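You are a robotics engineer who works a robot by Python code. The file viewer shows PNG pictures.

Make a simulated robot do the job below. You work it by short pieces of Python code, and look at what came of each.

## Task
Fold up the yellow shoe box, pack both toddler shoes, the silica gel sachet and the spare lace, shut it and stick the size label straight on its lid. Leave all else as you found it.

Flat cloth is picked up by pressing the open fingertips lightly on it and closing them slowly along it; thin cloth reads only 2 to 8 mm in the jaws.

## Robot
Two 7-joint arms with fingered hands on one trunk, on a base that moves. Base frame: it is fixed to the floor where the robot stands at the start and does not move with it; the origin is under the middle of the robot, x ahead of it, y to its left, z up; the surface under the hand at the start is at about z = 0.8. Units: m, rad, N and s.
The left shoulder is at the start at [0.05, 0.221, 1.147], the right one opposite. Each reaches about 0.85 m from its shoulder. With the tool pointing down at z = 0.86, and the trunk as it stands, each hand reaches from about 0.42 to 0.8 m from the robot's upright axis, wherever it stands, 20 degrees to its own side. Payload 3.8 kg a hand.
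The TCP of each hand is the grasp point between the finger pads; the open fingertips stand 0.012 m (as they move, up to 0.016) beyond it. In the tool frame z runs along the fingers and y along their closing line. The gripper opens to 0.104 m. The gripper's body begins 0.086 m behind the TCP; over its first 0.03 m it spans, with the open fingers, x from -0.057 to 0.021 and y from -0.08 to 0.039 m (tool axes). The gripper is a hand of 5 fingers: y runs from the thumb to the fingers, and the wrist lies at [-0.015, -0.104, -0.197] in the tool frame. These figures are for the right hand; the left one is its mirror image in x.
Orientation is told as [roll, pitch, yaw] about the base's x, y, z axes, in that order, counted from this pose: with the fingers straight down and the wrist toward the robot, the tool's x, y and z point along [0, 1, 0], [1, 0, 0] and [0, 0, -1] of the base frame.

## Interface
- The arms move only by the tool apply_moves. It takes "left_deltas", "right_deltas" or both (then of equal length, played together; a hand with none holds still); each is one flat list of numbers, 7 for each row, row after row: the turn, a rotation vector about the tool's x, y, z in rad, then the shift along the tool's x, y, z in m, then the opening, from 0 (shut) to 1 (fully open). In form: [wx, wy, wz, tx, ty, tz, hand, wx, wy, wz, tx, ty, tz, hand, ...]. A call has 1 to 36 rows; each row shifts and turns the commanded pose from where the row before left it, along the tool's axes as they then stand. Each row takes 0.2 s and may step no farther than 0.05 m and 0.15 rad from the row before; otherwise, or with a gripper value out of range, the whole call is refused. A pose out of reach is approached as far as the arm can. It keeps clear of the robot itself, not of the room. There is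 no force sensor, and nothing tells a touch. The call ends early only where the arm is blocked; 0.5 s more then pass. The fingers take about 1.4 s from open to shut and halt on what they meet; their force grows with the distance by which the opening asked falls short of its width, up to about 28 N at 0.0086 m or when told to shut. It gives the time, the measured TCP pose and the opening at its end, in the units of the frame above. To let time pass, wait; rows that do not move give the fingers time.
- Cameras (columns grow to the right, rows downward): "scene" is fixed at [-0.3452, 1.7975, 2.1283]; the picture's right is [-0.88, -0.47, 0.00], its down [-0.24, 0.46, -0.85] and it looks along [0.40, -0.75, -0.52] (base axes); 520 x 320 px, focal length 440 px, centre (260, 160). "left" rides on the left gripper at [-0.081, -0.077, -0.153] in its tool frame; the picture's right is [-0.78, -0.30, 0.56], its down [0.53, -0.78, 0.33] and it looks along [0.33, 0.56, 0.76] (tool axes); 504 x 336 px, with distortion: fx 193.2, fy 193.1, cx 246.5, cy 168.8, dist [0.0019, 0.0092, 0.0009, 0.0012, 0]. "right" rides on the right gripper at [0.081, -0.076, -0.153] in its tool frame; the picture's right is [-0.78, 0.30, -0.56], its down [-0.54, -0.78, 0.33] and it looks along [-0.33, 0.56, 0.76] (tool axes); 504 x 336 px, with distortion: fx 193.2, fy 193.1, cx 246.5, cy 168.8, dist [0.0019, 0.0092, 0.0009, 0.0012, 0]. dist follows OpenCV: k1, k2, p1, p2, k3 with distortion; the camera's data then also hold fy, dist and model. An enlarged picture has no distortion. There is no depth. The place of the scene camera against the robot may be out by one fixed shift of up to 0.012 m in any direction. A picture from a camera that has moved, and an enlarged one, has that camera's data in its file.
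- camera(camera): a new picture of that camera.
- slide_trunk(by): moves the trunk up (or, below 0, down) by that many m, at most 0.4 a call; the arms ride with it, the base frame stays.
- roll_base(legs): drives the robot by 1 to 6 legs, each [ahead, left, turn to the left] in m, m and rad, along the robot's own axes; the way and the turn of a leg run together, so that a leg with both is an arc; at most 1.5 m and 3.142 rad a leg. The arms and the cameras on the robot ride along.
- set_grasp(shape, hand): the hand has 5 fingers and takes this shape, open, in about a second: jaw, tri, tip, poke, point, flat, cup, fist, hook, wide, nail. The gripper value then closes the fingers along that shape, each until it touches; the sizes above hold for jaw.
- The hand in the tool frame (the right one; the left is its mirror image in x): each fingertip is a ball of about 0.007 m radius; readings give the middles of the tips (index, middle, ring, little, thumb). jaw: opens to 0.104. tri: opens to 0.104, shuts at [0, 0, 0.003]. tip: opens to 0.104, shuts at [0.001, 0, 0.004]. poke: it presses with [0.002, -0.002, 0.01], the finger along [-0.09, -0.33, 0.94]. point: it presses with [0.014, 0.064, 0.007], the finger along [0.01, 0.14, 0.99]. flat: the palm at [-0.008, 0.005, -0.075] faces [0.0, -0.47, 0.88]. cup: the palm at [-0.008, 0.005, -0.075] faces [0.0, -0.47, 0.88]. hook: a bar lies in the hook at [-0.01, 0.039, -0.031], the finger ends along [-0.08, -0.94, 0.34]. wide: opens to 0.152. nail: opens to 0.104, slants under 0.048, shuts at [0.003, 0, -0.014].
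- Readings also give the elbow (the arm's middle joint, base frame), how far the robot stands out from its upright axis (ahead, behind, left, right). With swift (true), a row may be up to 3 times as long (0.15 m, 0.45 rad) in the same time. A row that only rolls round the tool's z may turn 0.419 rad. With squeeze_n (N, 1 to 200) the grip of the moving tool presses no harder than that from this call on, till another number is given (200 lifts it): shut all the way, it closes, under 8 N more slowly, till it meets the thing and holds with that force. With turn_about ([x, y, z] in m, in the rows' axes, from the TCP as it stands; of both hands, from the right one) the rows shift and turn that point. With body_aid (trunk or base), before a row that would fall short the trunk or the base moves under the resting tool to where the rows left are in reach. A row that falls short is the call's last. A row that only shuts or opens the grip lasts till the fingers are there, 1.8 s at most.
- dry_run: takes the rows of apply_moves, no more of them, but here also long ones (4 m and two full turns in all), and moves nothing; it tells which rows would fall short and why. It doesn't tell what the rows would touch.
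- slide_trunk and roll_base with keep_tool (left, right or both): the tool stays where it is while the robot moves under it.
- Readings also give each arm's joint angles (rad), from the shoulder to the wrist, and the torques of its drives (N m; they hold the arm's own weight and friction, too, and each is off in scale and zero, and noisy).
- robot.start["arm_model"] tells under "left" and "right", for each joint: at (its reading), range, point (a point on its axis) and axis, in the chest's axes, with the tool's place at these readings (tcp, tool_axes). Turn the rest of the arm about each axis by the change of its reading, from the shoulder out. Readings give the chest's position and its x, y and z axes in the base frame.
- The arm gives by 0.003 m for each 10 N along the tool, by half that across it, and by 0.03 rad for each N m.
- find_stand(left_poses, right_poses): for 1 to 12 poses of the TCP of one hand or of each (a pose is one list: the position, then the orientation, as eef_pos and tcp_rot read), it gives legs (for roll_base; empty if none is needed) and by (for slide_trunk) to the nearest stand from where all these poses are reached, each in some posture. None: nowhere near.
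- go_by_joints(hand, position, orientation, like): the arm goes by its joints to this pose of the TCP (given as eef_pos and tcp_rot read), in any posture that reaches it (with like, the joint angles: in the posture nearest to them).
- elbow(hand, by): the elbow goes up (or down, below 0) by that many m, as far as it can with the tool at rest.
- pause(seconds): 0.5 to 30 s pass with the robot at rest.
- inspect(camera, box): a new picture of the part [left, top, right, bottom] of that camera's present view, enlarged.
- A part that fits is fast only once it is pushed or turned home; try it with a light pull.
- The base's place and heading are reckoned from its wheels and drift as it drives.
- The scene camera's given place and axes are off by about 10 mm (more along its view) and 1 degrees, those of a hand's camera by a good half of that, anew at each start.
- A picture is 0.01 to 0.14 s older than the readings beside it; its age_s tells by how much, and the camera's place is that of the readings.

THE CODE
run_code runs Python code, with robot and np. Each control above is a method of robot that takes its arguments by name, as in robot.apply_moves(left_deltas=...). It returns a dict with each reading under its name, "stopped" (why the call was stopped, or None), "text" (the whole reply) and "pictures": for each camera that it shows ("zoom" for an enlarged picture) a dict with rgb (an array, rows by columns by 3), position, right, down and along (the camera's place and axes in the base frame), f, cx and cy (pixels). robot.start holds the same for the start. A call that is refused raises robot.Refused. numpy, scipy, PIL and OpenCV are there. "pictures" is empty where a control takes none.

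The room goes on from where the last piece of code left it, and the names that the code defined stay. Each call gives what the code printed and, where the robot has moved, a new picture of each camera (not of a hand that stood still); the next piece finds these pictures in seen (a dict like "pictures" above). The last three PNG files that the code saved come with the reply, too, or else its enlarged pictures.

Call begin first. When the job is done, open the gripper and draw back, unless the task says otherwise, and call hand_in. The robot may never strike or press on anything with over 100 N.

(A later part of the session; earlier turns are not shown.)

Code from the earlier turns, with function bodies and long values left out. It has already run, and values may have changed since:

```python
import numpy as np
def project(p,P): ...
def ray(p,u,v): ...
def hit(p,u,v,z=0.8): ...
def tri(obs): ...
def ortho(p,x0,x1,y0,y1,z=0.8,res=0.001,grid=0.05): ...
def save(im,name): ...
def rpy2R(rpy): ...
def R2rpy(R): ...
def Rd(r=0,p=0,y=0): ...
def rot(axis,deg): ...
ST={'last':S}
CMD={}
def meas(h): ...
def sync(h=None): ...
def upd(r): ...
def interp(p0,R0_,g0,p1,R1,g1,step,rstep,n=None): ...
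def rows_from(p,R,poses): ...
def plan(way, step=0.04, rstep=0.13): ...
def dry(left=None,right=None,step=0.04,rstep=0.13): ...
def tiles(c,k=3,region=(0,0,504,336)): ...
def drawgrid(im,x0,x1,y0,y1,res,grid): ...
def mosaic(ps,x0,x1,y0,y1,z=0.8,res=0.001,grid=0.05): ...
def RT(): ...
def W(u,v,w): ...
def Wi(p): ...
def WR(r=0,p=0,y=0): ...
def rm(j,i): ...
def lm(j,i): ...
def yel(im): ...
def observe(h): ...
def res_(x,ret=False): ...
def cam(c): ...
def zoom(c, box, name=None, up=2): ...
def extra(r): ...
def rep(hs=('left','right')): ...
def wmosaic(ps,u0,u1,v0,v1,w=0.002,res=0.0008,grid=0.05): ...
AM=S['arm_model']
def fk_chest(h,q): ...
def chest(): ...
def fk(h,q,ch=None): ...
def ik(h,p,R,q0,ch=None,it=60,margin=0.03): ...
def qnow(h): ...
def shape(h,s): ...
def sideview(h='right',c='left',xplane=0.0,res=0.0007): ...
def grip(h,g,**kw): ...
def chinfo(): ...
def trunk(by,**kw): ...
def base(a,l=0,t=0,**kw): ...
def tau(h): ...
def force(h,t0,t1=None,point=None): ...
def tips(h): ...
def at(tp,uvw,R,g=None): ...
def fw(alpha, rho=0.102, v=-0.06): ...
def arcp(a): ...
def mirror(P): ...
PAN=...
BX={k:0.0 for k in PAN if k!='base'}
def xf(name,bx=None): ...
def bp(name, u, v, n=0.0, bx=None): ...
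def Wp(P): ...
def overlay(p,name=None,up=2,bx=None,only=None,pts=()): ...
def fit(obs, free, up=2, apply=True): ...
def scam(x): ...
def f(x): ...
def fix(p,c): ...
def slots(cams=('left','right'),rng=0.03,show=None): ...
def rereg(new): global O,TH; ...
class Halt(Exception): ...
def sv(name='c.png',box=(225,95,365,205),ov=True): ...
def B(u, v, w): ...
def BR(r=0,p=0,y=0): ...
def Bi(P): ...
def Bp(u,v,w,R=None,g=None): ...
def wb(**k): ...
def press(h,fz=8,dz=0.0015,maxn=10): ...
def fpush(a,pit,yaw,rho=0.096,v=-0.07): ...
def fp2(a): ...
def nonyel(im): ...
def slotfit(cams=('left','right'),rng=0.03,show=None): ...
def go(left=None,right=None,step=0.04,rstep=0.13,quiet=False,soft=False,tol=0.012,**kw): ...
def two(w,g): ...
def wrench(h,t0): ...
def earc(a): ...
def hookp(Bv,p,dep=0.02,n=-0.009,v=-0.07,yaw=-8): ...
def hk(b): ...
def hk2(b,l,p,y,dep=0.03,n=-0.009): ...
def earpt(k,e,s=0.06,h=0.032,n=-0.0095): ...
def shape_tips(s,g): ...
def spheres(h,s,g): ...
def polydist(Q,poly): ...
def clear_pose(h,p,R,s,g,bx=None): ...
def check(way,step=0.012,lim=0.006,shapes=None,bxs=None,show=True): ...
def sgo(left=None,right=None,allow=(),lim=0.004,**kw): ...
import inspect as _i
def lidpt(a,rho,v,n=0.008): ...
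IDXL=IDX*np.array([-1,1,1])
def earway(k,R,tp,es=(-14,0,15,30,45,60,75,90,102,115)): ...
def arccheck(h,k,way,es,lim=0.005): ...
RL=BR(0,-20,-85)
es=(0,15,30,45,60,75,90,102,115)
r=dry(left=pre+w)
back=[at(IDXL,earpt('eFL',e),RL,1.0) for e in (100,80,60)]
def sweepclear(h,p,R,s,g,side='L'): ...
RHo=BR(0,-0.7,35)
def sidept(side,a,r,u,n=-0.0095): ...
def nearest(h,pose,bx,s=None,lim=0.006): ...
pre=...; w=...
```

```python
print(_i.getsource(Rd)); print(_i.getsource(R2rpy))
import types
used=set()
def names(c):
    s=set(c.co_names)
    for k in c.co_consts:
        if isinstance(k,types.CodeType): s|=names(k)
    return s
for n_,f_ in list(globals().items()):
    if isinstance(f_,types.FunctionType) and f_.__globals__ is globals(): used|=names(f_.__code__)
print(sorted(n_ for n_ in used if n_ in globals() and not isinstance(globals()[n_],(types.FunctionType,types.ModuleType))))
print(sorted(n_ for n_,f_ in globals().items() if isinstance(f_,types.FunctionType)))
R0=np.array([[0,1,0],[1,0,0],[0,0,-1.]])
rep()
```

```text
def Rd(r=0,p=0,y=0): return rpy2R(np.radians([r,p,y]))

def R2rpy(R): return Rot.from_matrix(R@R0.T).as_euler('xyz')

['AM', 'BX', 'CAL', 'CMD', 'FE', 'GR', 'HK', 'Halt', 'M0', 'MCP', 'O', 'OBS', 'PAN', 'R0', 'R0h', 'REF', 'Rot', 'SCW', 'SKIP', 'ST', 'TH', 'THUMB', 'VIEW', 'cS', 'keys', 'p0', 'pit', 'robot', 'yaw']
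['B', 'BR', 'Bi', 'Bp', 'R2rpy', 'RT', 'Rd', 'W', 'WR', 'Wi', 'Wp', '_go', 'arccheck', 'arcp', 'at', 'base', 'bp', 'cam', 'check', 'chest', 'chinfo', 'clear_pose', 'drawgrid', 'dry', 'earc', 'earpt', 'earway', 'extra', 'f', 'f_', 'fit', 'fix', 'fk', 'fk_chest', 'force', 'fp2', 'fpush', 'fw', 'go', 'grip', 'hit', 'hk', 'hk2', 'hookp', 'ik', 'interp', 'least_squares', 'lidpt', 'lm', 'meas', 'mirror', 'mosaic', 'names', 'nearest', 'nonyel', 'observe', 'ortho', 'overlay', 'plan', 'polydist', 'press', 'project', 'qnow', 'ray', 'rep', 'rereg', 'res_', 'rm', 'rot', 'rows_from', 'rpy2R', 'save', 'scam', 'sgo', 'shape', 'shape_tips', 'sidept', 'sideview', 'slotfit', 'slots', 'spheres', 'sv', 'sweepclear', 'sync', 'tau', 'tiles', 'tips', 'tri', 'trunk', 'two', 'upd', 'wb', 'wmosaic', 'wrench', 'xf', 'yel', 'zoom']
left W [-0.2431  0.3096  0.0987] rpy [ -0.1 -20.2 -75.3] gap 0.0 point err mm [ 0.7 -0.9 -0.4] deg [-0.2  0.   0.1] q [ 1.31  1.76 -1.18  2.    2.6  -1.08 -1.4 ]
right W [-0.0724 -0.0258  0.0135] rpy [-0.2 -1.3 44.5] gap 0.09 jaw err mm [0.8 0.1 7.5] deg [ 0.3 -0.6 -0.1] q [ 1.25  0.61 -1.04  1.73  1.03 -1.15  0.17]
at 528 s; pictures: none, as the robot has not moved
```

```python
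def pangle(h,pose,key,pans,lo,hi,bx=None,s=None,mk=None):
    # sweep from hi down to lo, first angle at which the panels touch the hand
    nm,C,r=spheres(h,s or ST['last'][h+'_shape'],pose[2]); P=Wi(pose[0]+C@pose[1].T)
    for a in np.arange(hi,lo,-1.0):
        b=dict(bx or BX); b.update(mk(a) if mk else {key:a})
        for k in pans:
            Rk,t=xf(k,b); d=polydist((P-t)@Rk,PAN[k][3])-r
            if d.min()<0.001:
                i=d.argmin(); return a,str(nm[i]),k,((P[i]-t)@Rk).round(3).tolist()
    return None
def planL(pit_,yaw_):
    Ra=BR(0,pit_,yaw_)
    pre=[at(IDXL,B(-0.15,0.25,0.05),Ra,1.0),at(IDXL,B(-0.115,0.245,-0.03),Ra,1.0),at(IDXL,B(-0.06,0.245,-0.03),Ra,1.0)]
    w=[at(IDXL,B(-0.06,0.235,0.0),Ra,1.0),at(IDXL,B(-0.055,0.23,0.025),Ra,1.0),at(IDXL,B(-0.05,0.21,0.05),Ra,1.0),at(IDXL,B(-0.045,0.19,0.075),Ra,1.0),
       at(IDXL,B(-0.03,0.165,0.088),BR(0,-45,-45),1.0),at(IDXL,B(0.0,0.148,0.095),BR(0,-40,-70),1.0),at(IDXL,B(0.0,0.139,0.095),BR(0,-40,-80),1.0)]
    return pre,w
for py in((-60,-10),(-55,-25)):
    pre,w=planL(*py); print(py); check(dict(left=pre)); dry(left=pre+w)
    for p_ in w:
        a=pangle('left',p_,'sL',['sL','rL','iL'],-5,110); print('  ',a,[x for x in nearest('left',p_,wb(sL=a[0]+2)) if x[1] not in('sL','rL','iL')])
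```

```text
(-60, -10)
check(32): clear
left hand would fall short: row 9, 10, 11, 12, 13, 14, 15, 16, 17, 18, 19, 20, 21 (row 9: joint 2, 3, 4 at its end (1 is at the shoulder); short by 0.011 m and 0.122 rad; another posture of the arm reaches the last pose; with body_aid the robot looks for a place from which the rows are in reach)
left fingertips at the last pose, as now bent (base frame): [[0.342, 0.067, 0.895], [0.34, 0.16, 0.894], [0.353, 0.171, 0.897], [0.364, 0.176, 0.899], [0.327, 0.107, 0.895]]
   (np.float64(10.0), 'idx', 'sL', [-0.088, 0.241, -0.011]) [('idx', 'table', 5)]
   (np.float64(23.0), 'idx', 'sL', [-0.083, 0.241, -0.011]) []
   (np.float64(40.0), 'idx', 'sL', [-0.092, 0.24, -0.01]) []
   (np.float64(57.0), 'idx', 'sL', [-0.087, 0.242, -0.011]) []
   (np.float64(73.0), 'idx', 'sL', [-0.03, 0.224, -0.008]) []
   (np.float64(84.0), 'idx', 'sL', [-0.0, 0.225, -0.009]) []
   (np.float64(90.0), 'idx', 'sL', [-0.0, 0.224, -0.01]) [('idx', 'eFL', 6)]
(-55, -25)
check(28): clear
left hand would fall short: row 9, 10, 11, 12, 13, 14, 15, 17, 18, 19 (row 9: joint 2, 3, 5 at its end (1 is at the shoulder); short by 0.012 m and 0.105 rad; another posture of the arm reaches the last pose; with body_aid the robot looks for a place from which the rows are in reach)
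left fingertips at the last pose, as now bent (base frame): [[0.343, 0.067, 0.895], [0.34, 0.161, 0.894], [0.354, 0.171, 0.897], [0.365, 0.176, 0.899], [0.327, 0.107, 0.895]]
   (np.float64(10.0), 'idx', 'sL', [-0.085, 0.248, -0.009]) [('idx', 'table', 6)]
   (np.float64(22.0), 'idx', 'sL', [-0.08, 0.249, -0.009]) []
   (np.float64(38.0), 'idx', 'sL', [-0.075, 0.241, -0.01]) []
   (np.float64(56.0), 'idx', 'sL', [-0.045, 0.225, -0.008]) []
   (np.float64(73.0), 'idx', 'sL', [-0.03, 0.224, -0.008]) []
   (np.float64(84.0), 'idx', 'sL', [-0.0, 0.225, -0.009]) []
   (np.float64(90.0), 'idx', 'sL', [-0.0, 0.224, -0.01]) [('idx', 'eFL', 6)]
at 528 s; pictures: scene
```

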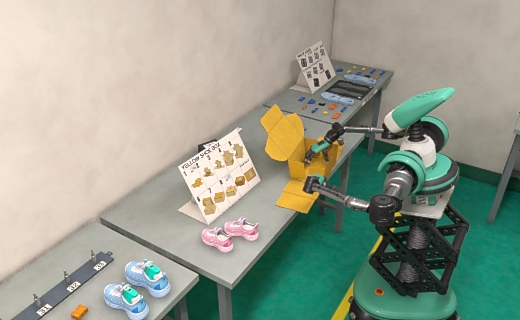

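```python
print(np.round(AM['left']['range'],2).tolist()); print(np.round(AM['right']['range'],2).tolist())
def ikc(h,p,R,q0,ch=None,n=3):
    # IK with null-space centring
    rg=np.array(AM[h]['range']); q,e=ik(h,p,R,q0,ch)
    for _ in range(n):
        pp,RR,pts,axs=fk(h,q,ch); J=np.vstack([np.cross(axs,pp-pts).T,0.25*axs.T])
        N=np.linalg.svd(J)[2][-1]
        gq=1/(q-rg[:,0]+0.1)**2-1/(rg[:,1]-q+0.1)**2
        q2,e2=ik(h,p,R,q+N*np.clip(0.02*(N@gq),-0.08,0.08),ch)
        if e2<max(e,1e-3): q,e=q2,e2
    return q,e
def dense(way,step=0.04,rstep=0.2):
    out=[way[0]]
    for a,b in zip(way[:-1],way[1:]): out+=interp(a[0],a[1],0,b[0],b[1],0,step,rstep)
    return out
def postures(h,way,ch=None,n=24,seed=0,show=6,extra_q=()):
    rg=np.array(AM[h]['range']); rs=np.random.RandomState(seed); D=dense(way); res=[]
    for q0 in list(extra_q)+[qnow(h)]+[rs.uniform(rg[:,0],rg[:,1]) for _ in range(n)]:
        q,e=ik(h,D[0][0],D[0][1],q0,ch)
        if e>2e-3: continue
        q,e=ikc(h,D[0][0],D[0][1],q,ch,15)
        if any(np.abs(q-x[2]).max()<0.35 for x in res): continue
        qs=[q]; em=e
        for d in D[1:]:
            q,e=ikc(h,d[0],d[1],q,ch); qs.append(q); em=max(em,e)
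        qs=np.array(qs); mg=np.minimum(qs-rg[:,0],rg[:,1]-qs).min(0)
        res.append((em,mg,qs[0],qs[-1],Wi(fk(h,qs[0],ch)[2][3])))
    res.sort(key=lambda x:(x[0]>2e-3,-x[1].min()))
    for em,mg,qa,qb,el in res[:show]: print('err %.3f'%em,'margin %.2f j%d'%(mg.min(),mg.argmin()+1),qa.round(2),'->',qb.round(2),'elbow',el.round(2))
    return res
def chshift(du=0,dv=0,dw=0):
    c,C=chest(); return (c+RT()@np.array([du,dv,dw]),C)
pre,w=planL(-55,-25)
for sh in((0,0,0),(-0.08,0,0),(-0.08,0,-0.08)):
    print(sh); res=postures('left',pre+w,chshift(*sh))
```

```text
[[-1.15, 2.97], [-0.4, 2.57], [-2.57, 2.57], [0.03, 2.51], [-2.86, 2.86], [-2.01, 2.01], [-3.0, 3.0]]
[[-1.15, 2.97], [-0.4, 2.57], [-2.57, 2.57], [0.03, 2.51], [-2.86, 2.86], [-2.01, 2.01], [-3.0, 3.0]]
(0, 0, 0)
err 0.000 margin 0.06 j4 [-1.02  0.43  0.35  2.45  0.12  0.39  0.35] -> [-0.74  2.13  0.39  1.66  0.59  0.89  0.89] elbow [-0.81  0.37  0.16]
err 0.000 margin 0.06 j4 [-0.81 -0.07  0.43  2.45  2.17 -0.61 -1.85] -> [ 0.57  0.92 -0.26  1.66  2.17 -1.06 -1.24] elbow [-0.81  0.23  0.1 ]
err 0.000 margin 0.06 j4 [ 0.49  1.76 -1.57  2.45  1.49  1.24 -0.64] -> [ 0.98  1.22 -0.93  1.66 -0.46  0.85  1.6 ] elbow [-0.58  0.53  0.29]
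err 0.000 margin 0.06 j4 [-0.85  0.01  0.41  2.45 -0.87  0.56  1.21] -> [ 0.79  1.15 -0.66  1.66 -0.62  0.9   1.71] elbow [-0.82  0.25  0.11]
err 0.000 margin 0.03 j1 [-1.12  0.68  0.34  2.45 -2.42 -0.49  2.97] -> [ 0.57  0.94 -0.28  1.66 -0.95  1.05  1.89] elbow [-0.78  0.43  0.19]
err 0.148 margin 0.03 j1 [ 2.76  1.3   2.37  2.45 -1.55 -1.43  2.49] -> [ 2.28 -0.07  2.54  1.99 -1.31 -1.94  2.97] elbow [-0.52  0.52  0.3 ]
(-0.08, 0, 0)
err 0.000 margin 0.17 j4 [ 1.16  1.65 -1.95  2.34  1.67  1.   -0.65] -> [ 1.7   1.   -1.78  1.27 -0.02  0.93  1.35] elbow [-0.66  0.53  0.26]
err 0.000 margin 0.17 j4 [ 0.51  1.65 -1.32  2.34  1.69  1.04 -0.65] -> [ 1.66  1.01 -1.72  1.27 -0.06  0.93  1.37] elbow [-0.64  0.53  0.26]
err 0.000 margin 0.17 j4 [-0.74  0.75  0.24  2.34  1.    0.29 -0.38] -> [ 0.89  0.69 -0.35  1.27  2.02 -1.22 -1.28] elbow [-0.81  0.44  0.13]
err 0.000 margin 0.17 j4 [-0.52  0.08  0.36  2.34  1.84 -0.46 -1.52] -> [ 0.93  0.75 -0.47  1.27  2.13 -1.17 -1.31] elbow [-0.83  0.27  0.04]
err 0.000 margin 0.17 j4 [-0.83  1.    0.23  2.34 -1.8  -0.5   2.54] -> [ 0.99  0.82 -0.61  1.27 -0.88  1.11  1.79] elbow [-0.77  0.48  0.17]
err 0.000 margin 0.17 j4 [-0.54  0.13  0.34  2.34 -1.24  0.41  1.59] -> [ 1.14  0.93 -0.91  1.27 -0.65  1.02  1.68] elbow [-0.84  0.28  0.04]
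(-0.08, 0, -0.08)
at 528 s; pictures: none, as the robot has not moved
```

```python
def track(h,way,ch=None,q0=None,show=True):
    rg=np.array(AM[h]['range']); q=qnow(h) if q0 is None else np.array(q0); qs=[]; em=0
    for d in dense(way):
        q,e=ikc(h,d[0],d[1],q,ch); qs.append(q); em=max(em,e)
    qs=np.array(qs); mg=np.minimum(qs-rg[:,0],rg[:,1]-qs)
    if show: print('err %.3f'%em,'margins',mg.min(0).round(2),'at',mg.argmin(0),'of',len(qs),'end',qs[-1].round(2))
    return qs
for py in((-55,-25),(-50,-35),(-45,-20)):
  pre,w=planL(*py); pre[0]=at(IDXL,B(-0.125,0.26,-0.01),BR(0,-25,-75),1.0)
  for sh in((0,0,0),(-0.07,0,0)):
    print(py,sh,end=' '); qs=track('left',[CMD['left']]+pre+w,chshift(*sh))
  check(dict(left=pre)); dry(left=pre+w)
```

```text
(-55, -25) (0, 0, 0) err 0.109 margins [0.74 0.06 0.03 0.1  0.03 0.93 0.92] at [14 10  7 14  7  0  9] of 23 end [ 1.51  1.28 -1.57  1.66 -0.17  0.8   1.4 ]
(-55, -25) (-0.07, 0, 0) err 0.116 margins [0.7  0.36 0.03 0.17 0.03 0.84 1.1 ] at [ 5 10  5 10  5 11  8] of 23 end [ 1.73  1.03 -1.84  1.32  0.01  0.9   1.33]
check(30): clear
left hand would fall short: row 8, 9, 10, 11, 12, 13, 14 (row 8: joint 3, 5 at its end (1 is at the shoulder); short by 0.008 m and 0.105 rad; another posture of the arm reaches the last pose; with body_aid the robot looks for a place from which the rows are in reach)
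left fingertips at the last pose, as now bent (base frame): [[0.343, 0.068, 0.895], [0.34, 0.161, 0.894], [0.353, 0.171, 0.897], [0.364, 0.177, 0.899], [0.327, 0.108, 0.895]]
(-50, -35) (0, 0, 0) err 0.082 margins [0.7  0.2  0.03 0.12 0.03 0.93 0.95] at [14  9  7 14  7  0  8] of 21 end [ 1.64  1.27 -1.73  1.66 -0.1   0.8   1.35]
(-50, -35) (-0.07, 0, 0) err 0.095 margins [0.7  0.46 0.03 0.25 0.03 0.86 1.12] at [5 9 5 9 5 0 8] of 21 end [ 1.78  1.03 -1.9   1.32  0.06  0.91  1.3 ]
check(28): l idx-iL 2@27
left hand would fall short: row 8, 9, 10, 11, 12, 13 (row 8: joint 3, 5 at its end (1 is at the shoulder); short by 0.007 m and 0.087 rad; another posture of the arm reaches the last pose; with body_aid the robot looks for a place from which the rows are in reach)
left fingertips at the last pose, as now bent (base frame): [[0.343, 0.068, 0.895], [0.34, 0.161, 0.894], [0.354, 0.171, 0.897], [0.365, 0.176, 0.899], [0.327, 0.108, 0.895]]
(-45, -20) (0, 0, 0) err 0.051 margins [0.87 0.23 0.03 0.03 0.03 0.88 0.95] at [ 7  9  7 15  7 10  8] of 24 end [ 1.29  1.27 -1.31  1.66 -0.28  0.81  1.48]
(-45, -20) (-0.07, 0, 0) err 0.040 margins [0.71 0.6  0.03 0.16 0.03 0.86 1.15] at [ 5  8  5 16  5  0  7] of 24 end [ 1.7   1.04 -1.79  1.32 -0.02  0.9   1.35]
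check(30): l idx-rL 5@29; l idx-iL 2@29
left hand would fall short: row 9, 10, 11, 12, 13, 14, 18 (row 9: joint 3, 5 at its end (1 is at the shoulder); short by 0.008 m and 0.122 rad; another posture of the arm reaches the last pose; with body_aid the robot looks for a place from which the rows are in reach)
left fingertips at the last pose, as now bent (base frame): [[0.343, 0.068, 0.895], [0.34, 0.161, 0.894], [0.354, 0.171, 0.897], [0.365, 0.176, 0.899], [0.327, 0.108, 0.895]]
at 528 s; pictures: scene
```

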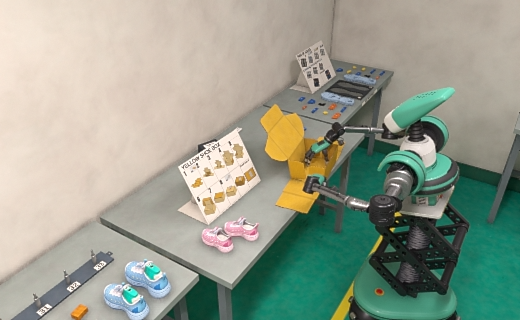

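```python
pre,w=planL(-55,-25)
Pf=at(IDXL,(-0.25,0.34,0.13),WR(0,-45,-40),1.0)
pre[0]=at(IDXL,B(-0.125,0.26,0.0),pre[1][1],1.0)
res=postures('left',[Pf]+pre+w)
```

```text
err 0.000 margin 0.12 j4 [-0.13  0.28  0.99  2.16  1.87 -1.45 -1.  ] -> [ 0.57  0.92 -0.26  1.66  2.17 -1.06 -1.24] elbow [-0.66  0.34  0.  ]
err 0.000 margin 0.12 j4 [-0.56  0.56  0.96  2.16  2.23 -1.06 -1.21] -> [ 0.57  0.92 -0.26  1.66  2.17 -1.06 -1.24] elbow [-0.73  0.41  0.09]
err 0.000 margin 0.12 j4 [-0.68  0.62  0.98  2.16 -0.79  0.98  1.85] -> [ 0.77  1.14 -0.63  1.66 -0.65  0.91  1.72] elbow [-0.74  0.43  0.12]
err 0.000 margin 0.09 j3 [ 1.79  2.26 -1.93  2.16 -0.08  0.76  1.26] -> [ 1.24  1.26 -1.25  1.66 -0.31  0.82  1.5 ] elbow [-0.74  0.48  0.26]
err 0.114 margin 0.03 j2 [ 2.22  2.4  -2.1   2.16  2.6  -0.85 -1.49] -> [ 1.57  1.28 -1.64  1.66 -0.13  0.8   1.38] elbow [-0.75  0.45  0.17]
err 0.091 margin 0.03 j3 [ 0.8   2.2  -1.38  2.16 -2.39 -0.95 -2.56] -> [ 2.25  1.14 -2.5   1.66 -2.79 -0.83 -2.09] elbow [-0.65  0.49  0.4 ]
at 528 s; pictures: none, as the robot has not moved
```

```python
print(Wi(np.array(ST['last']['left_elbow'])) if 'left_elbow' in ST['last'] else list(ST['last'].keys()))
r=upd(robot.elbow(hand='left',by=-0.2)); print(extra(r)); 
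sync('left'); rep()
print(Wi(fk('left',qnow('left'))[2][3]))
dry(left=pre+w)
```

```text
[-0.5944597   0.52859191  0.2867    ]
['left hand out of reach, approached as far as the arm can: row 1']
left W [-0.2438  0.3107  0.0996] rpy [ -0.1 -20.2 -75.3] gap 0.0 point err mm [0. 0. 0.] deg [0. 0. 0.] q [ 2.97  1.96 -2.57  1.99  2.17 -1.35 -1.09]
right W [-0.0719 -0.0235  0.0146] rpy [-0.1 -1.1 44.5] gap 0.0902 jaw err mm [1.3 2.5 8.6] deg [ 0.2 -0.3 -0.1] q [ 1.24  0.6  -1.04  1.71  1.03 -1.14  0.16]
[-0.58950031  0.51096334  0.17190483]
left hand would fall short: row 7, 8, 9, 10, 11, 12, 13, 17 (row 7: joint 2, 3 at its end (1 is at the shoulder); short by 0.003 m and 0.017 rad; another posture of the arm reaches the last pose; with body_aid the robot looks for a place from which the rows are in reach)
left fingertips at the last pose, as now bent (base frame): [[0.342, 0.067, 0.895], [0.34, 0.16, 0.893], [0.353, 0.17, 0.896], [0.364, 0.176, 0.899], [0.327, 0.107, 0.894]]
at 531 s; pictures: scene
```

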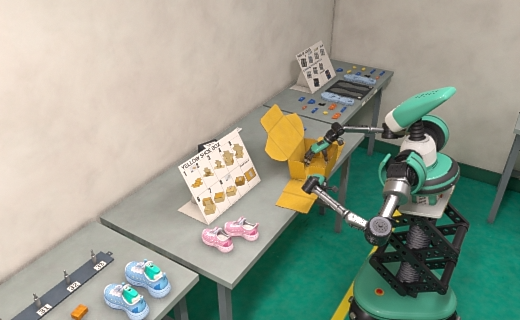

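```python
r=upd(robot.elbow(hand='left',by=0.11)); sync('left')
Pf=at(IDXL,(-0.23,0.38,0.15),WR(0,-30,-60),1.0)
go(left=Pf)
res=postures('left',[Pf]+pre+w)
def jpath(h,qa,qb,n=9):
    for t in np.linspace(0,1,n):
        p_,R_,pts,_=fk(h,qa+(np.array(qb)-qa)*t); print(Wi(p_).round(2),'wrist',Wi(pts[5]).round(2),'elbow',Wi(pts[3]).round(2))
for x in res[:4]:
    if x[0]<2e-3: print(x[2].round(2)); jpath('left',qnow('left'),x[2],5)
```

```text
left W [-0.2453  0.4335  0.1222] rpy [  0.5 -30.  -60. ] gap 0.0 point err mm [ 0.4 -0.7  3. ] deg [ 0.3 -0.4  0.2] q [ 1.7   1.9  -1.61  1.72  2.77 -1.19 -1.56]
err 0.000 margin 0.17 j4 [-0.06  0.9   0.79  1.72  2.07 -1.6  -1.1 ] -> [ 0.55  0.87 -0.25  1.62  2.14 -1.09 -1.26] elbow [-0.6   0.48  0.11]
err 0.000 margin 0.17 j4 [-0.41  1.08  0.89  1.72  2.31 -1.41 -1.24] -> [ 0.55  0.87 -0.26  1.62  2.14 -1.09 -1.26] elbow [-0.63  0.5   0.17]
err 0.000 margin 0.17 j4 [-0.54  1.13  0.95  1.72 -0.76  1.36  1.85] -> [ 0.75  1.1  -0.64  1.62 -0.66  0.92  1.7 ] elbow [-0.64  0.51  0.19]
err 0.000 margin 0.15 j3 [ 1.52  1.89 -1.49  1.72 -0.3   1.18  1.53] -> [ 1.31  1.24 -1.38  1.62 -0.24  0.82  1.43] elbow [-0.64  0.52  0.3 ]
err 0.000 margin 0.10 j3 [ 2.15  1.92 -1.93  1.72 -0.55  1.25  1.71] -> [ 1.31  1.24 -1.38  1.62 -0.24  0.82  1.43] elbow [-0.64  0.52  0.24]
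err 0.124 margin 0.03 j2 [ 2.14  1.92 -1.92  1.72  2.6  -1.25 -1.44] -> [ 1.62  1.24 -1.75  1.62 -0.06  0.81  1.31] elbow [-0.64  0.52  0.24]
[-0.06  0.9   0.79  1.72  2.07 -1.6  -1.1 ]
[-0.24  0.43  0.12] wrist [-0.33  0.61  0.24] elbow [-0.64  0.52  0.28]
[-0.21  0.36  0.15] wrist [-0.24  0.53  0.3 ] elbow [-0.57  0.53  0.29]
[-0.19  0.31  0.16] wrist [-0.2   0.48  0.31] elbow [-0.52  0.52  0.24]
[-0.19  0.33  0.16] wrist [-0.22  0.51  0.28] elbow [-0.53  0.5   0.17]
[-0.25  0.43  0.12] wrist [-0.33  0.61  0.24] elbow [-0.6   0.48  0.11]
[-0.41  1.08  0.89  1.72  2.31 -1.41 -1.24]
[-0.24  0.43  0.12] wrist [-0.33  0.61  0.24] elbow [-0.64  0.52  0.28]
[-0.21  0.37  0.14] wrist [-0.25  0.54  0.29] elbow [-0.58  0.53  0.3 ]
[-0.19  0.32  0.14] wrist [-0.21  0.49  0.28] elbow [-0.54  0.52  0.26]
[-0.2   0.33  0.14] wrist [-0.23  0.52  0.25] elbow [-0.56  0.52  0.2 ]
[-0.25  0.43  0.12] wrist [-0.33  0.61  0.24] elbow [-0.63  0.5   0.17]
[-0.54  1.13  0.95  1.72 -0.76  1.36  1.85]
[-0.24  0.43  0.12] wrist [-0.33  0.61  0.24] elbow [-0.64  0.52  0.28]
[-0.09  0.51  0.13] wrist [-0.25  0.54  0.28] elbow [-0.58  0.53  0.3 ]
[0.   0.45 0.26] wrist [-0.21  0.5   0.27] elbow [-0.54  0.53  0.26]
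[-0.08  0.37  0.28] wrist [-0.24  0.52  0.24] elbow [-0.56  0.52  0.21]
[-0.25  0.43  0.12] wrist [-0.33  0.61  0.24] elbow [-0.64  0.51  0.19]
[ 1.52  1.89 -1.49  1.72 -0.3   1.18  1.53]
[-0.24  0.43  0.12] wrist [-0.33  0.61  0.24] elbow [-0.64  0.52  0.28]
[-0.18  0.58  0.07] wrist [-0.33  0.61  0.24] elbow [-0.64  0.52  0.29]
[-0.12  0.64  0.17] wrist [-0.33  0.61  0.24] elbow [-0.64  0.52  0.29]
[-0.12  0.53  0.22] wrist [-0.33  0.61  0.24] elbow [-0.64  0.52  0.29]
[-0.25  0.43  0.12] wrist [-0.33  0.61  0.24] elbow [-0.64  0.52  0.3 ]
at 536 s; pictures: scene, left
```

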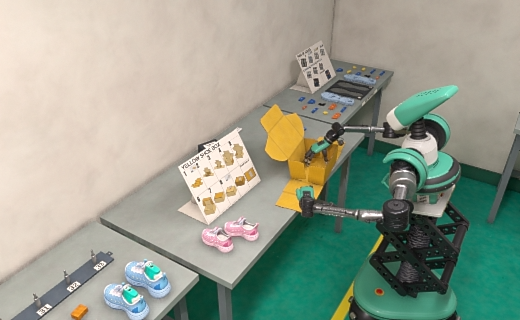

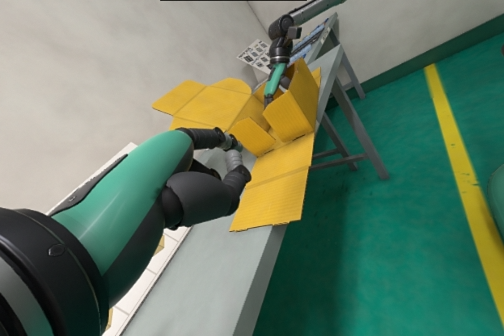

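```python
def gbj(h,pose,like):
    r=upd(robot.go_by_joints(hand=h,position=[float(x) for x in pose[0]],orientation=[float(x) for x in R2rpy(pose[1])],like=[float(x) for x in like]))
    sync(h); print(extra(r)); rep([h]); return r
Pf=at(IDXL,(-0.23,0.38,0.25),WR(0,-30,-60),1.0)
go(left=Pf)
q=qnow('left').copy(); q[4]-=np.pi; q[5]*=-1; q[6]+=np.pi
jpath('left',qnow('left'),q,5)
gbj('left',Pf,q)
dry(left=pre+w); check(dict(left=pre)); rep(['right'])
```

```text
left W [-0.245   0.4349  0.2226] rpy [  0.4 -29.9 -60.1] gap 0.0 point err mm [0.7 0.6 3.4] deg [ 0.3 -0.3  0.1] q [ 1.74  1.89 -1.35  1.71  2.71 -1.31 -1.28]
[-0.25  0.43  0.22] wrist [-0.33  0.6   0.34] elbow [-0.64  0.52  0.29]
[-0.15  0.59  0.21] wrist [-0.33  0.6   0.34] elbow [-0.64  0.52  0.29]
[-0.11  0.63  0.34] wrist [-0.33  0.6   0.34] elbow [-0.64  0.52  0.29]
[-0.13  0.5   0.37] wrist [-0.33  0.6   0.34] elbow [-0.64  0.52  0.29]
[-0.25  0.43  0.22] wrist [-0.33  0.6   0.34] elbow [-0.64  0.52  0.29]
[]
left W [-0.2458  0.4328  0.2198] rpy [  0.3 -30.  -60.1] gap 0.0 point err mm [0. 0. 0.] deg [0. 0. 0.] q [ 1.61  1.9  -1.28  1.71 -0.38  1.29  1.81]
every row is in reach
left fingertips at the last pose, as now bent (base frame): [[0.341, 0.069, 0.895], [0.339, 0.162, 0.893], [0.352, 0.172, 0.896], [0.363, 0.177, 0.898], [0.326, 0.109, 0.894]]
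check(35): clear
right W [-0.0731 -0.0257  0.0137] rpy [-0.2 -1.3 44.7] gap 0.0899 jaw err mm [0.1 0.3 7.7] deg [ 0.3 -0.5  0. ] q [ 1.22  0.6  -1.05  1.7   1.03 -1.12  0.15]
at 541 s; pictures: scene, left
```

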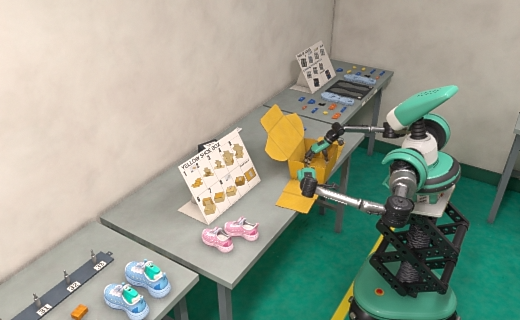

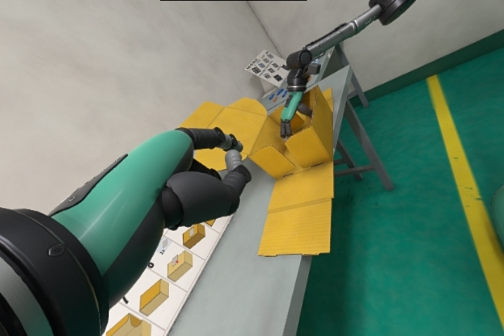

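```python
overlay(cam('left'),'l0.png')
sgo(left=pre[:2])
overlay(cam('left'),'l.png',pts=[(-0.167,v_,0) for v_ in np.arange(0.1,0.45,0.025)])
```

```text
check(30): clear
left W [-0.2688  0.2685 -0.082 ] rpy [ -0.1 -54.9 -15.2] gap 0.0 point err mm [-1.1  0.3 -0.9] deg [-0.   0.1  0. ] q [ 0.92  1.42 -1.99  2.1   1.55  1.26 -0.61]
at 545 s; pictures: scene, left, l0.png, l.png
```

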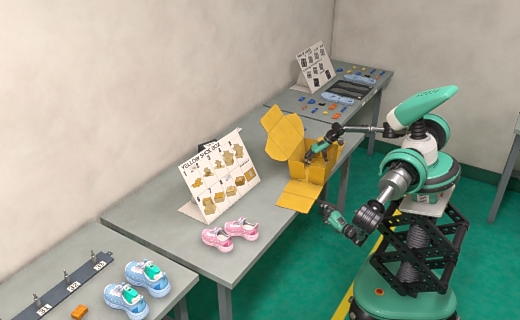

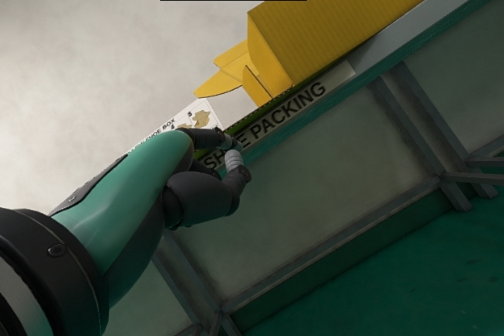

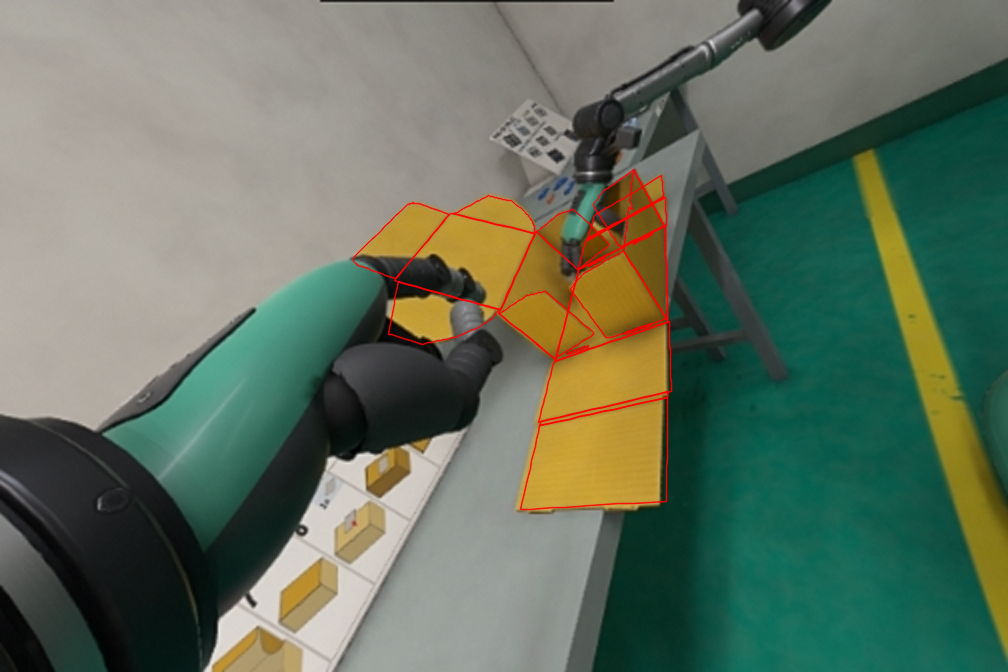

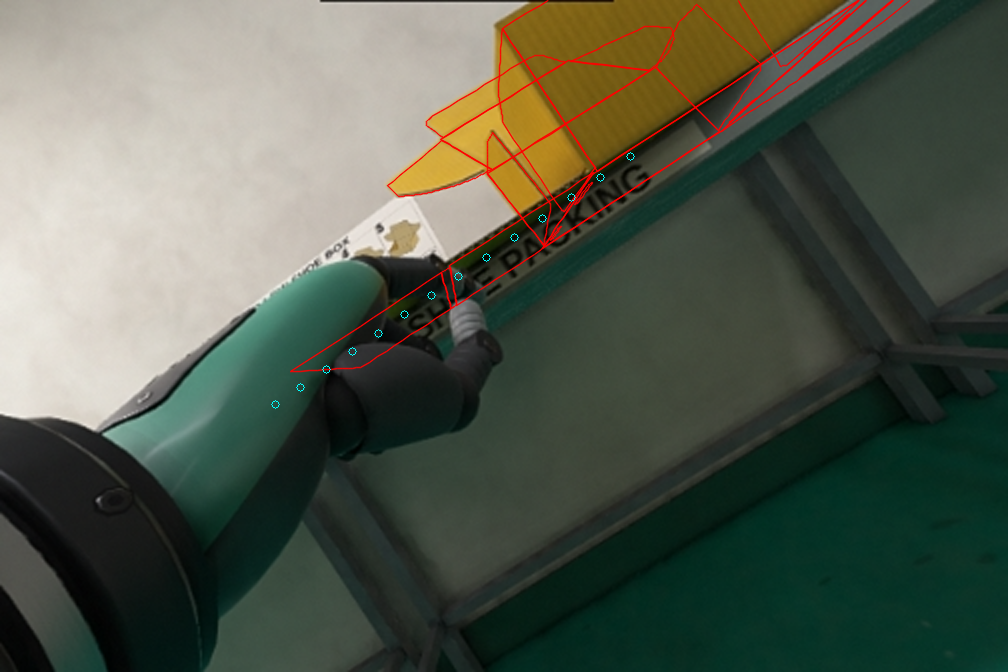

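```python
Ra=pre[1][1]
go(left=[at(IDXL,B(-0.065,0.245,-0.03),Ra,1.0),at(IDXL,B(-0.065,0.235,0.0),Ra,1.0),at(IDXL,B(-0.062,0.232,0.015),Ra,1.0)]+w[1:4],step=0.012)
BX['sL']=56
overlay(cam('left'),'l.png'); overlay(cam('right'),'r.png'); sv('c.png',(245,70,405,225));
```

```text
left W [-0.19    0.2269  0.0229] rpy [ -0.2 -54.8 -15.1] gap 0.0961 point err mm [-0.4  1.1 -1. ] deg [-0.1  0.3  0.1] q [ 1.08  1.51 -1.76  2.35  1.89  0.96 -0.84]
at 549 s; pictures: scene, left, l.png, r.png, c.png
```

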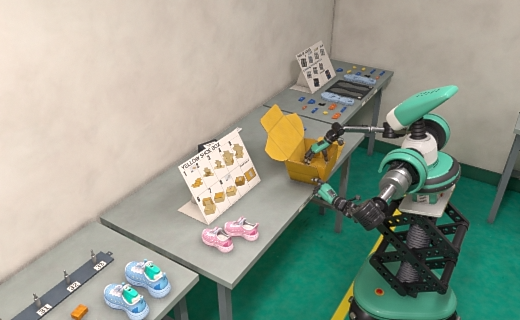

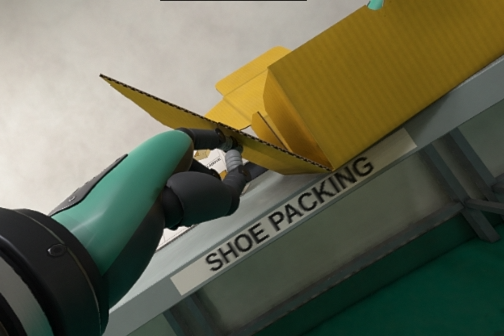

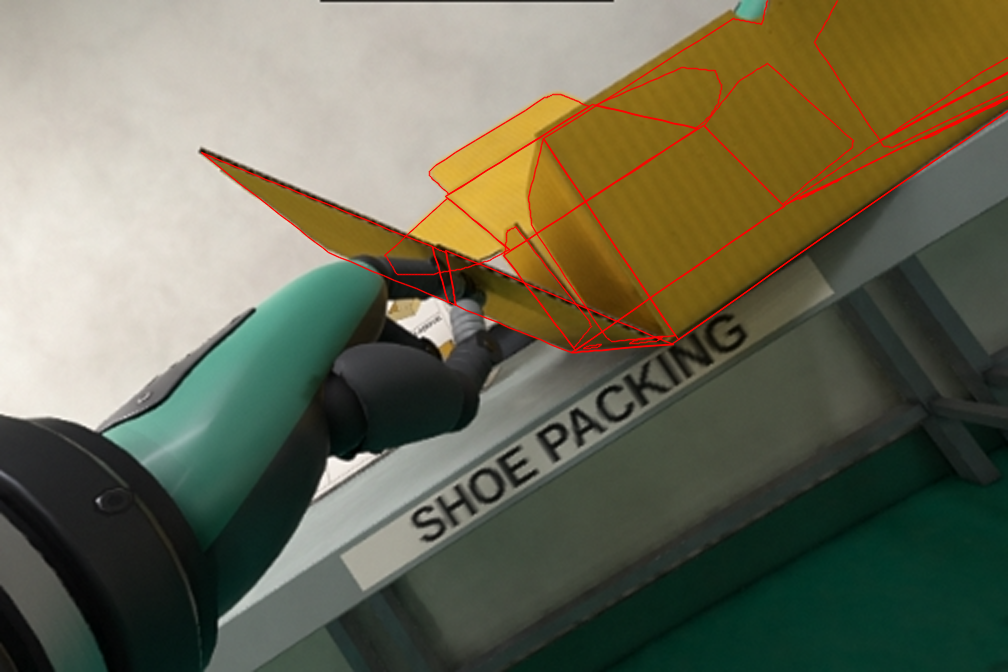

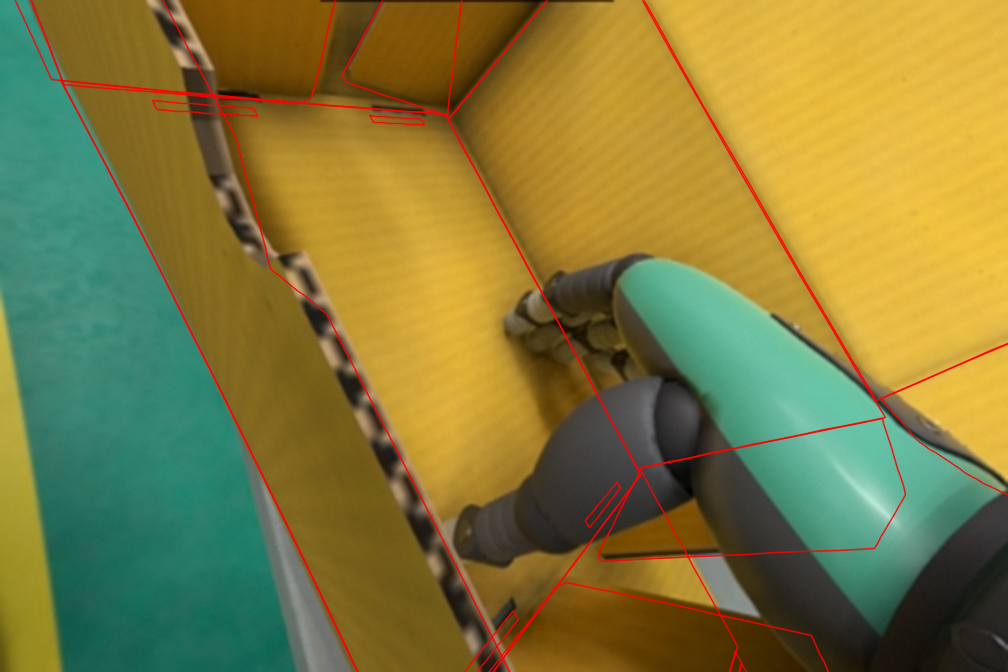

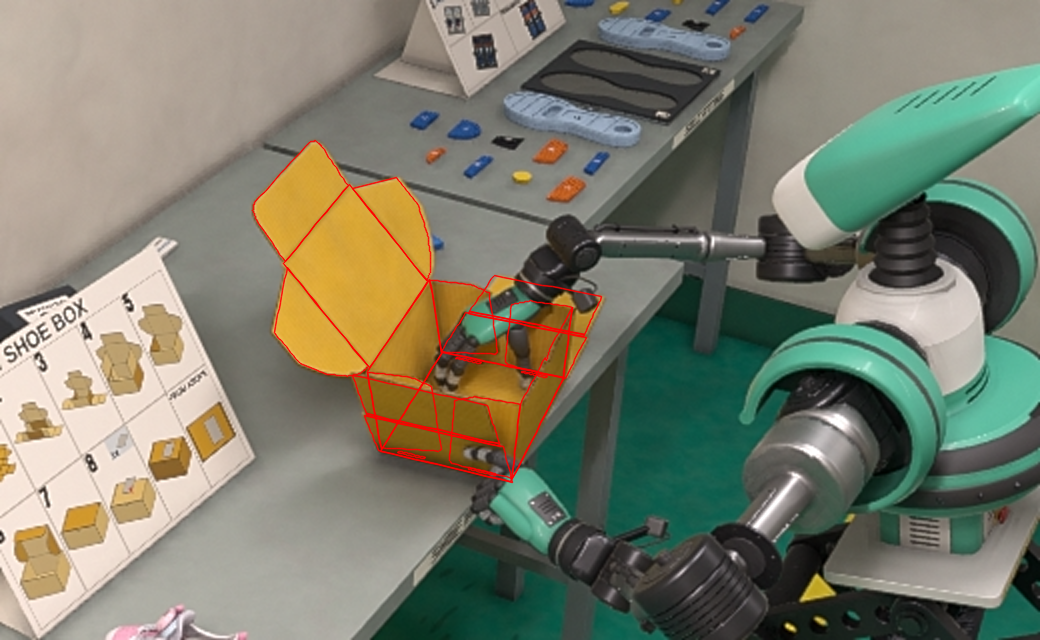

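```python
t0L=tau('left')
go(left=w[4:],step=0.012,rstep=0.08)
BX['sL']=90
overlay(cam('left'),'l.png'); overlay(cam('right'),'r.png')
upd(robot.pause(seconds=15))
sv('c.png',(245,70,405,225));
```

```text
left W [-0.1088  0.2124  0.0542] rpy [ -0.5 -40.  -70.1] gap 0.0961 point err mm [-0.3  1.7 -0.9] deg [-0.1  0.3 -0. ] q [ 1.54  1.25 -1.65  1.61 -0.11  0.81  1.35]
at 568 s; pictures: scene, left, l.png, r.png, c.png
```

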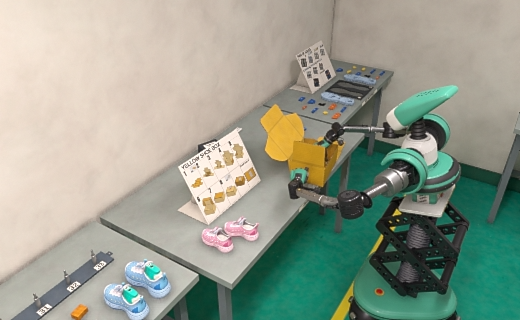

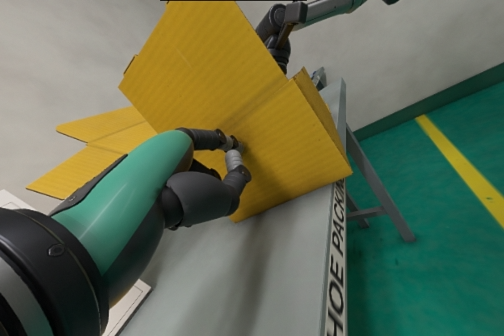

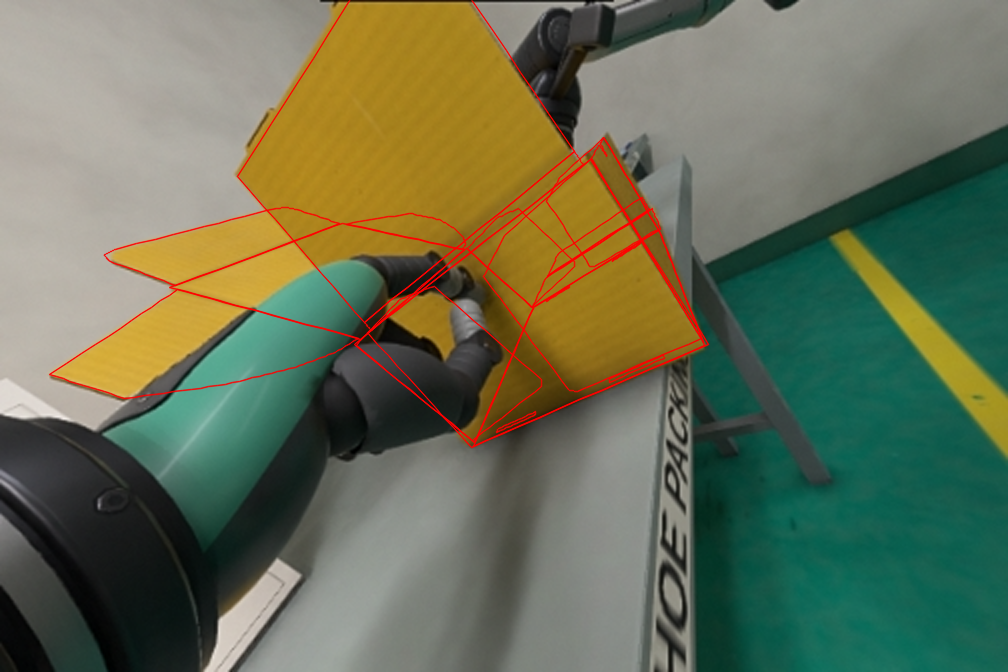

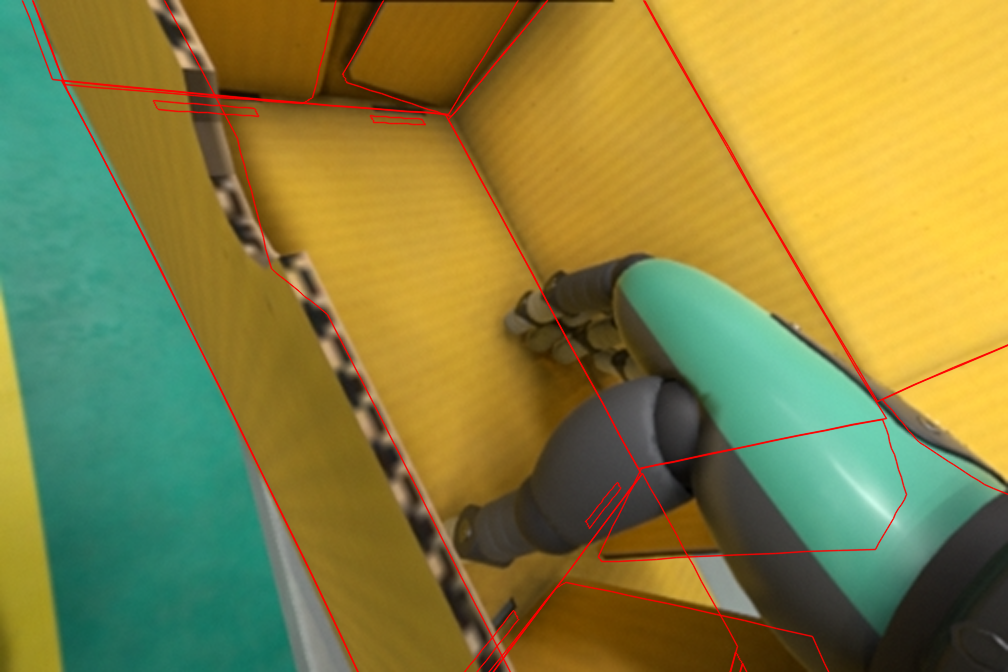

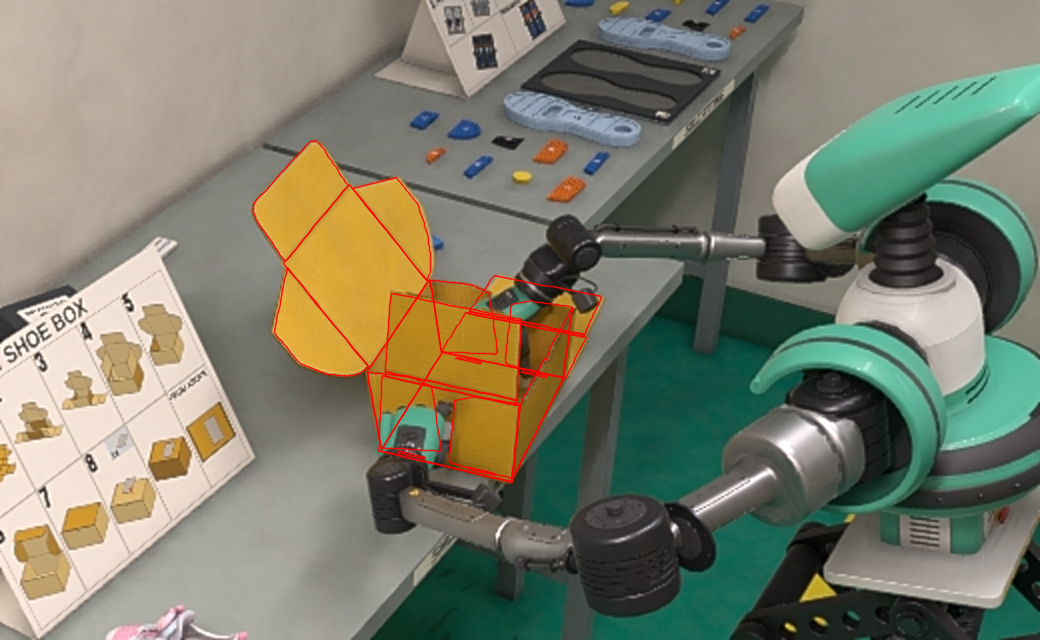

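```python
def rollbx(side,phi,split=None):
    r_=min(phi,90) if split is None else phi*split
    return wb(**{'s'+side:90,'r'+side:r_,'i'+side:phi-r_})
def rollpose(side,phi,d,pit_,g=None,n=-0.009,u=0.0,yaw_=90,thumbv=0.141):
    sg=1 if side=='L' else -1
    P=bp('i'+side,u,sg*(0.25+d),n,rollbx(side,phi)); vf=abs(Bi(P)[1])
    if g is None: g=float(np.clip((thumbv-vf-0.015)/0.104,0,1))
    return at([sg*0.011,0.007+0.052*g,0.004],P,BR(0,pit_,-sg*yaw_),g)
prof=[(0,0.09,-35,0.9),(20,0.09,-30,0.9),(40,0.09,-22,0.9),(60,0.09,-12,0.9),(75,0.088,-5,0.9),(90,0.085,0,0.9),(105,0.082,0,None),(120,0.08,0,None),(135,0.078,0,None),(150,0.076,0,None),(165,0.075,0,None),(175,0.075,0,None)]
wroll=[rollpose('L',*x) for x in prof]
for x,p_ in zip(prof,wroll):
    print(x[0],'g %.2f'%p_[2],Bi(Wi(p_[0])).round(3),nearest('left',p_,rollbx('L',x[0]),'jaw'))
check(dict(left=wroll),shapes={'left':'jaw'},bxs=lambda s:wb(sL=90,rL=90,iL=90))
qs=track('left',[CMD['left']]+wroll)
```

```text
0 g 0.90 [-0.011  0.184  0.184] [('ring', 'iL', 2), ('idx', 'iL', 0), ('mid', 'iL', 0)]
20 g 0.90 [-0.011  0.153  0.186] [('ring', 'iL', 3), ('idx', 'iL', 0), ('mid', 'iL', 0)]
40 g 0.90 [-0.011  0.125  0.179] [('ring', 'iL', 3), ('idx', 'iL', 0), ('mid', 'iL', 0)]
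60 g 0.90 [-0.011  0.103  0.164] [('ring', 'iL', 4), ('idx', 'iL', 0), ('mid', 'iL', 0)]
75 g 0.90 [-0.011  0.094  0.148] [('ring', 'iL', 4), ('idx', 'iL', 0), ('mid', 'iL', 0)]
90 g 0.90 [-0.011  0.091  0.128] [('ring', 'iL', 4), ('idx', 'iL', 0), ('mid', 'iL', 0)]
105 g 0.82 [-0.011  0.09   0.106] [('thumb', 'eFL', 5), ('thumb', 'sL', 1), ('thumb', 'rL', 1), ('ring', 'iL', 4), ('idx', 'iL', 0), ('mid', 'iL', 0)]
120 g 0.75 [-0.011  0.094  0.087] [('thumb', 'eFL', 5), ('thumb', 'sL', 1), ('thumb', 'rL', 3), ('ring', 'iL', 4), ('idx', 'iL', 0), ('mid', 'iL', 0)]
135 g 0.63 [-0.011  0.1    0.07 ] [('thumb', 'eFL', 5), ('thumb', 'sL', 1), ('thumb', 'rL', 2), ('ring', 'iL', 3), ('idx', 'iL', 0), ('mid', 'iL', 0)]
150 g 0.48 [-0.011  0.108  0.058] [('thumb', 'eFL', 5), ('thumb', 'sL', 1), ('thumb', 'rL', 1), ('ring', 'iL', 2), ('idx', 'iL', 0), ('mid', 'iL', 0)]
165 g 0.31 [-0.011  0.117  0.049] [('thumb', 'eFL', 5), ('thumb', 'sL', 1), ('thumb', 'rL', 4), ('ring', 'iL', 1), ('idx', 'iL', 0), ('mid', 'iL', 0)]
175 g 0.19 [-0.011  0.123  0.045] [('thumb', 'eFL', 5), ('thumb', 'sL', 1), ('ring', 'iL', 0), ('idx', 'iL', 0), ('mid', 'iL', 0), ('lit', 'iL', 4)]
check(35): l idx-sL 2@1; l mid-sL 4@1; l idx-rL 2@1; l mid-rL 5@1; l thumb-sL 1@25; l thumb-rL 1@25; l thumb-eFL 5@34
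err 0.000 margins [1.01 1.23 0.9  0.84 1.72 0.92 0.57] at [ 9  9 11  6 15  9  9] of 16 end [ 1.76  0.91 -1.63  1.65 -1.14  1.    2.33]
at 568 s; pictures: none, as the robot has not moved
```

```python
upd(robot.pause(seconds=10))
go(left=[at(IDXL,B(0.0,0.17,0.095),BR(0,-40,-85),1.0),at(IDXL,B(0.0,0.26,0.13),BR(0,-35,-90),1.0)],step=0.015)
shape('left','jaw')
ps=sv('c.png',(245,70,405,225)); pl=cam('left'); overlay(pl,'l.png')
```

```text
left W [-0.1197  0.3336  0.0932] rpy [ -0.1 -35.1 -80.4] gap 0.0959 point err mm [ 0.9  0.6 -1.3] deg [-0.1  0.1 -0.1] q [ 1.64  1.25 -1.61  1.24 -0.27  1.36  1.43]
at 582 s; pictures: scene, left, c.png, l.png
```

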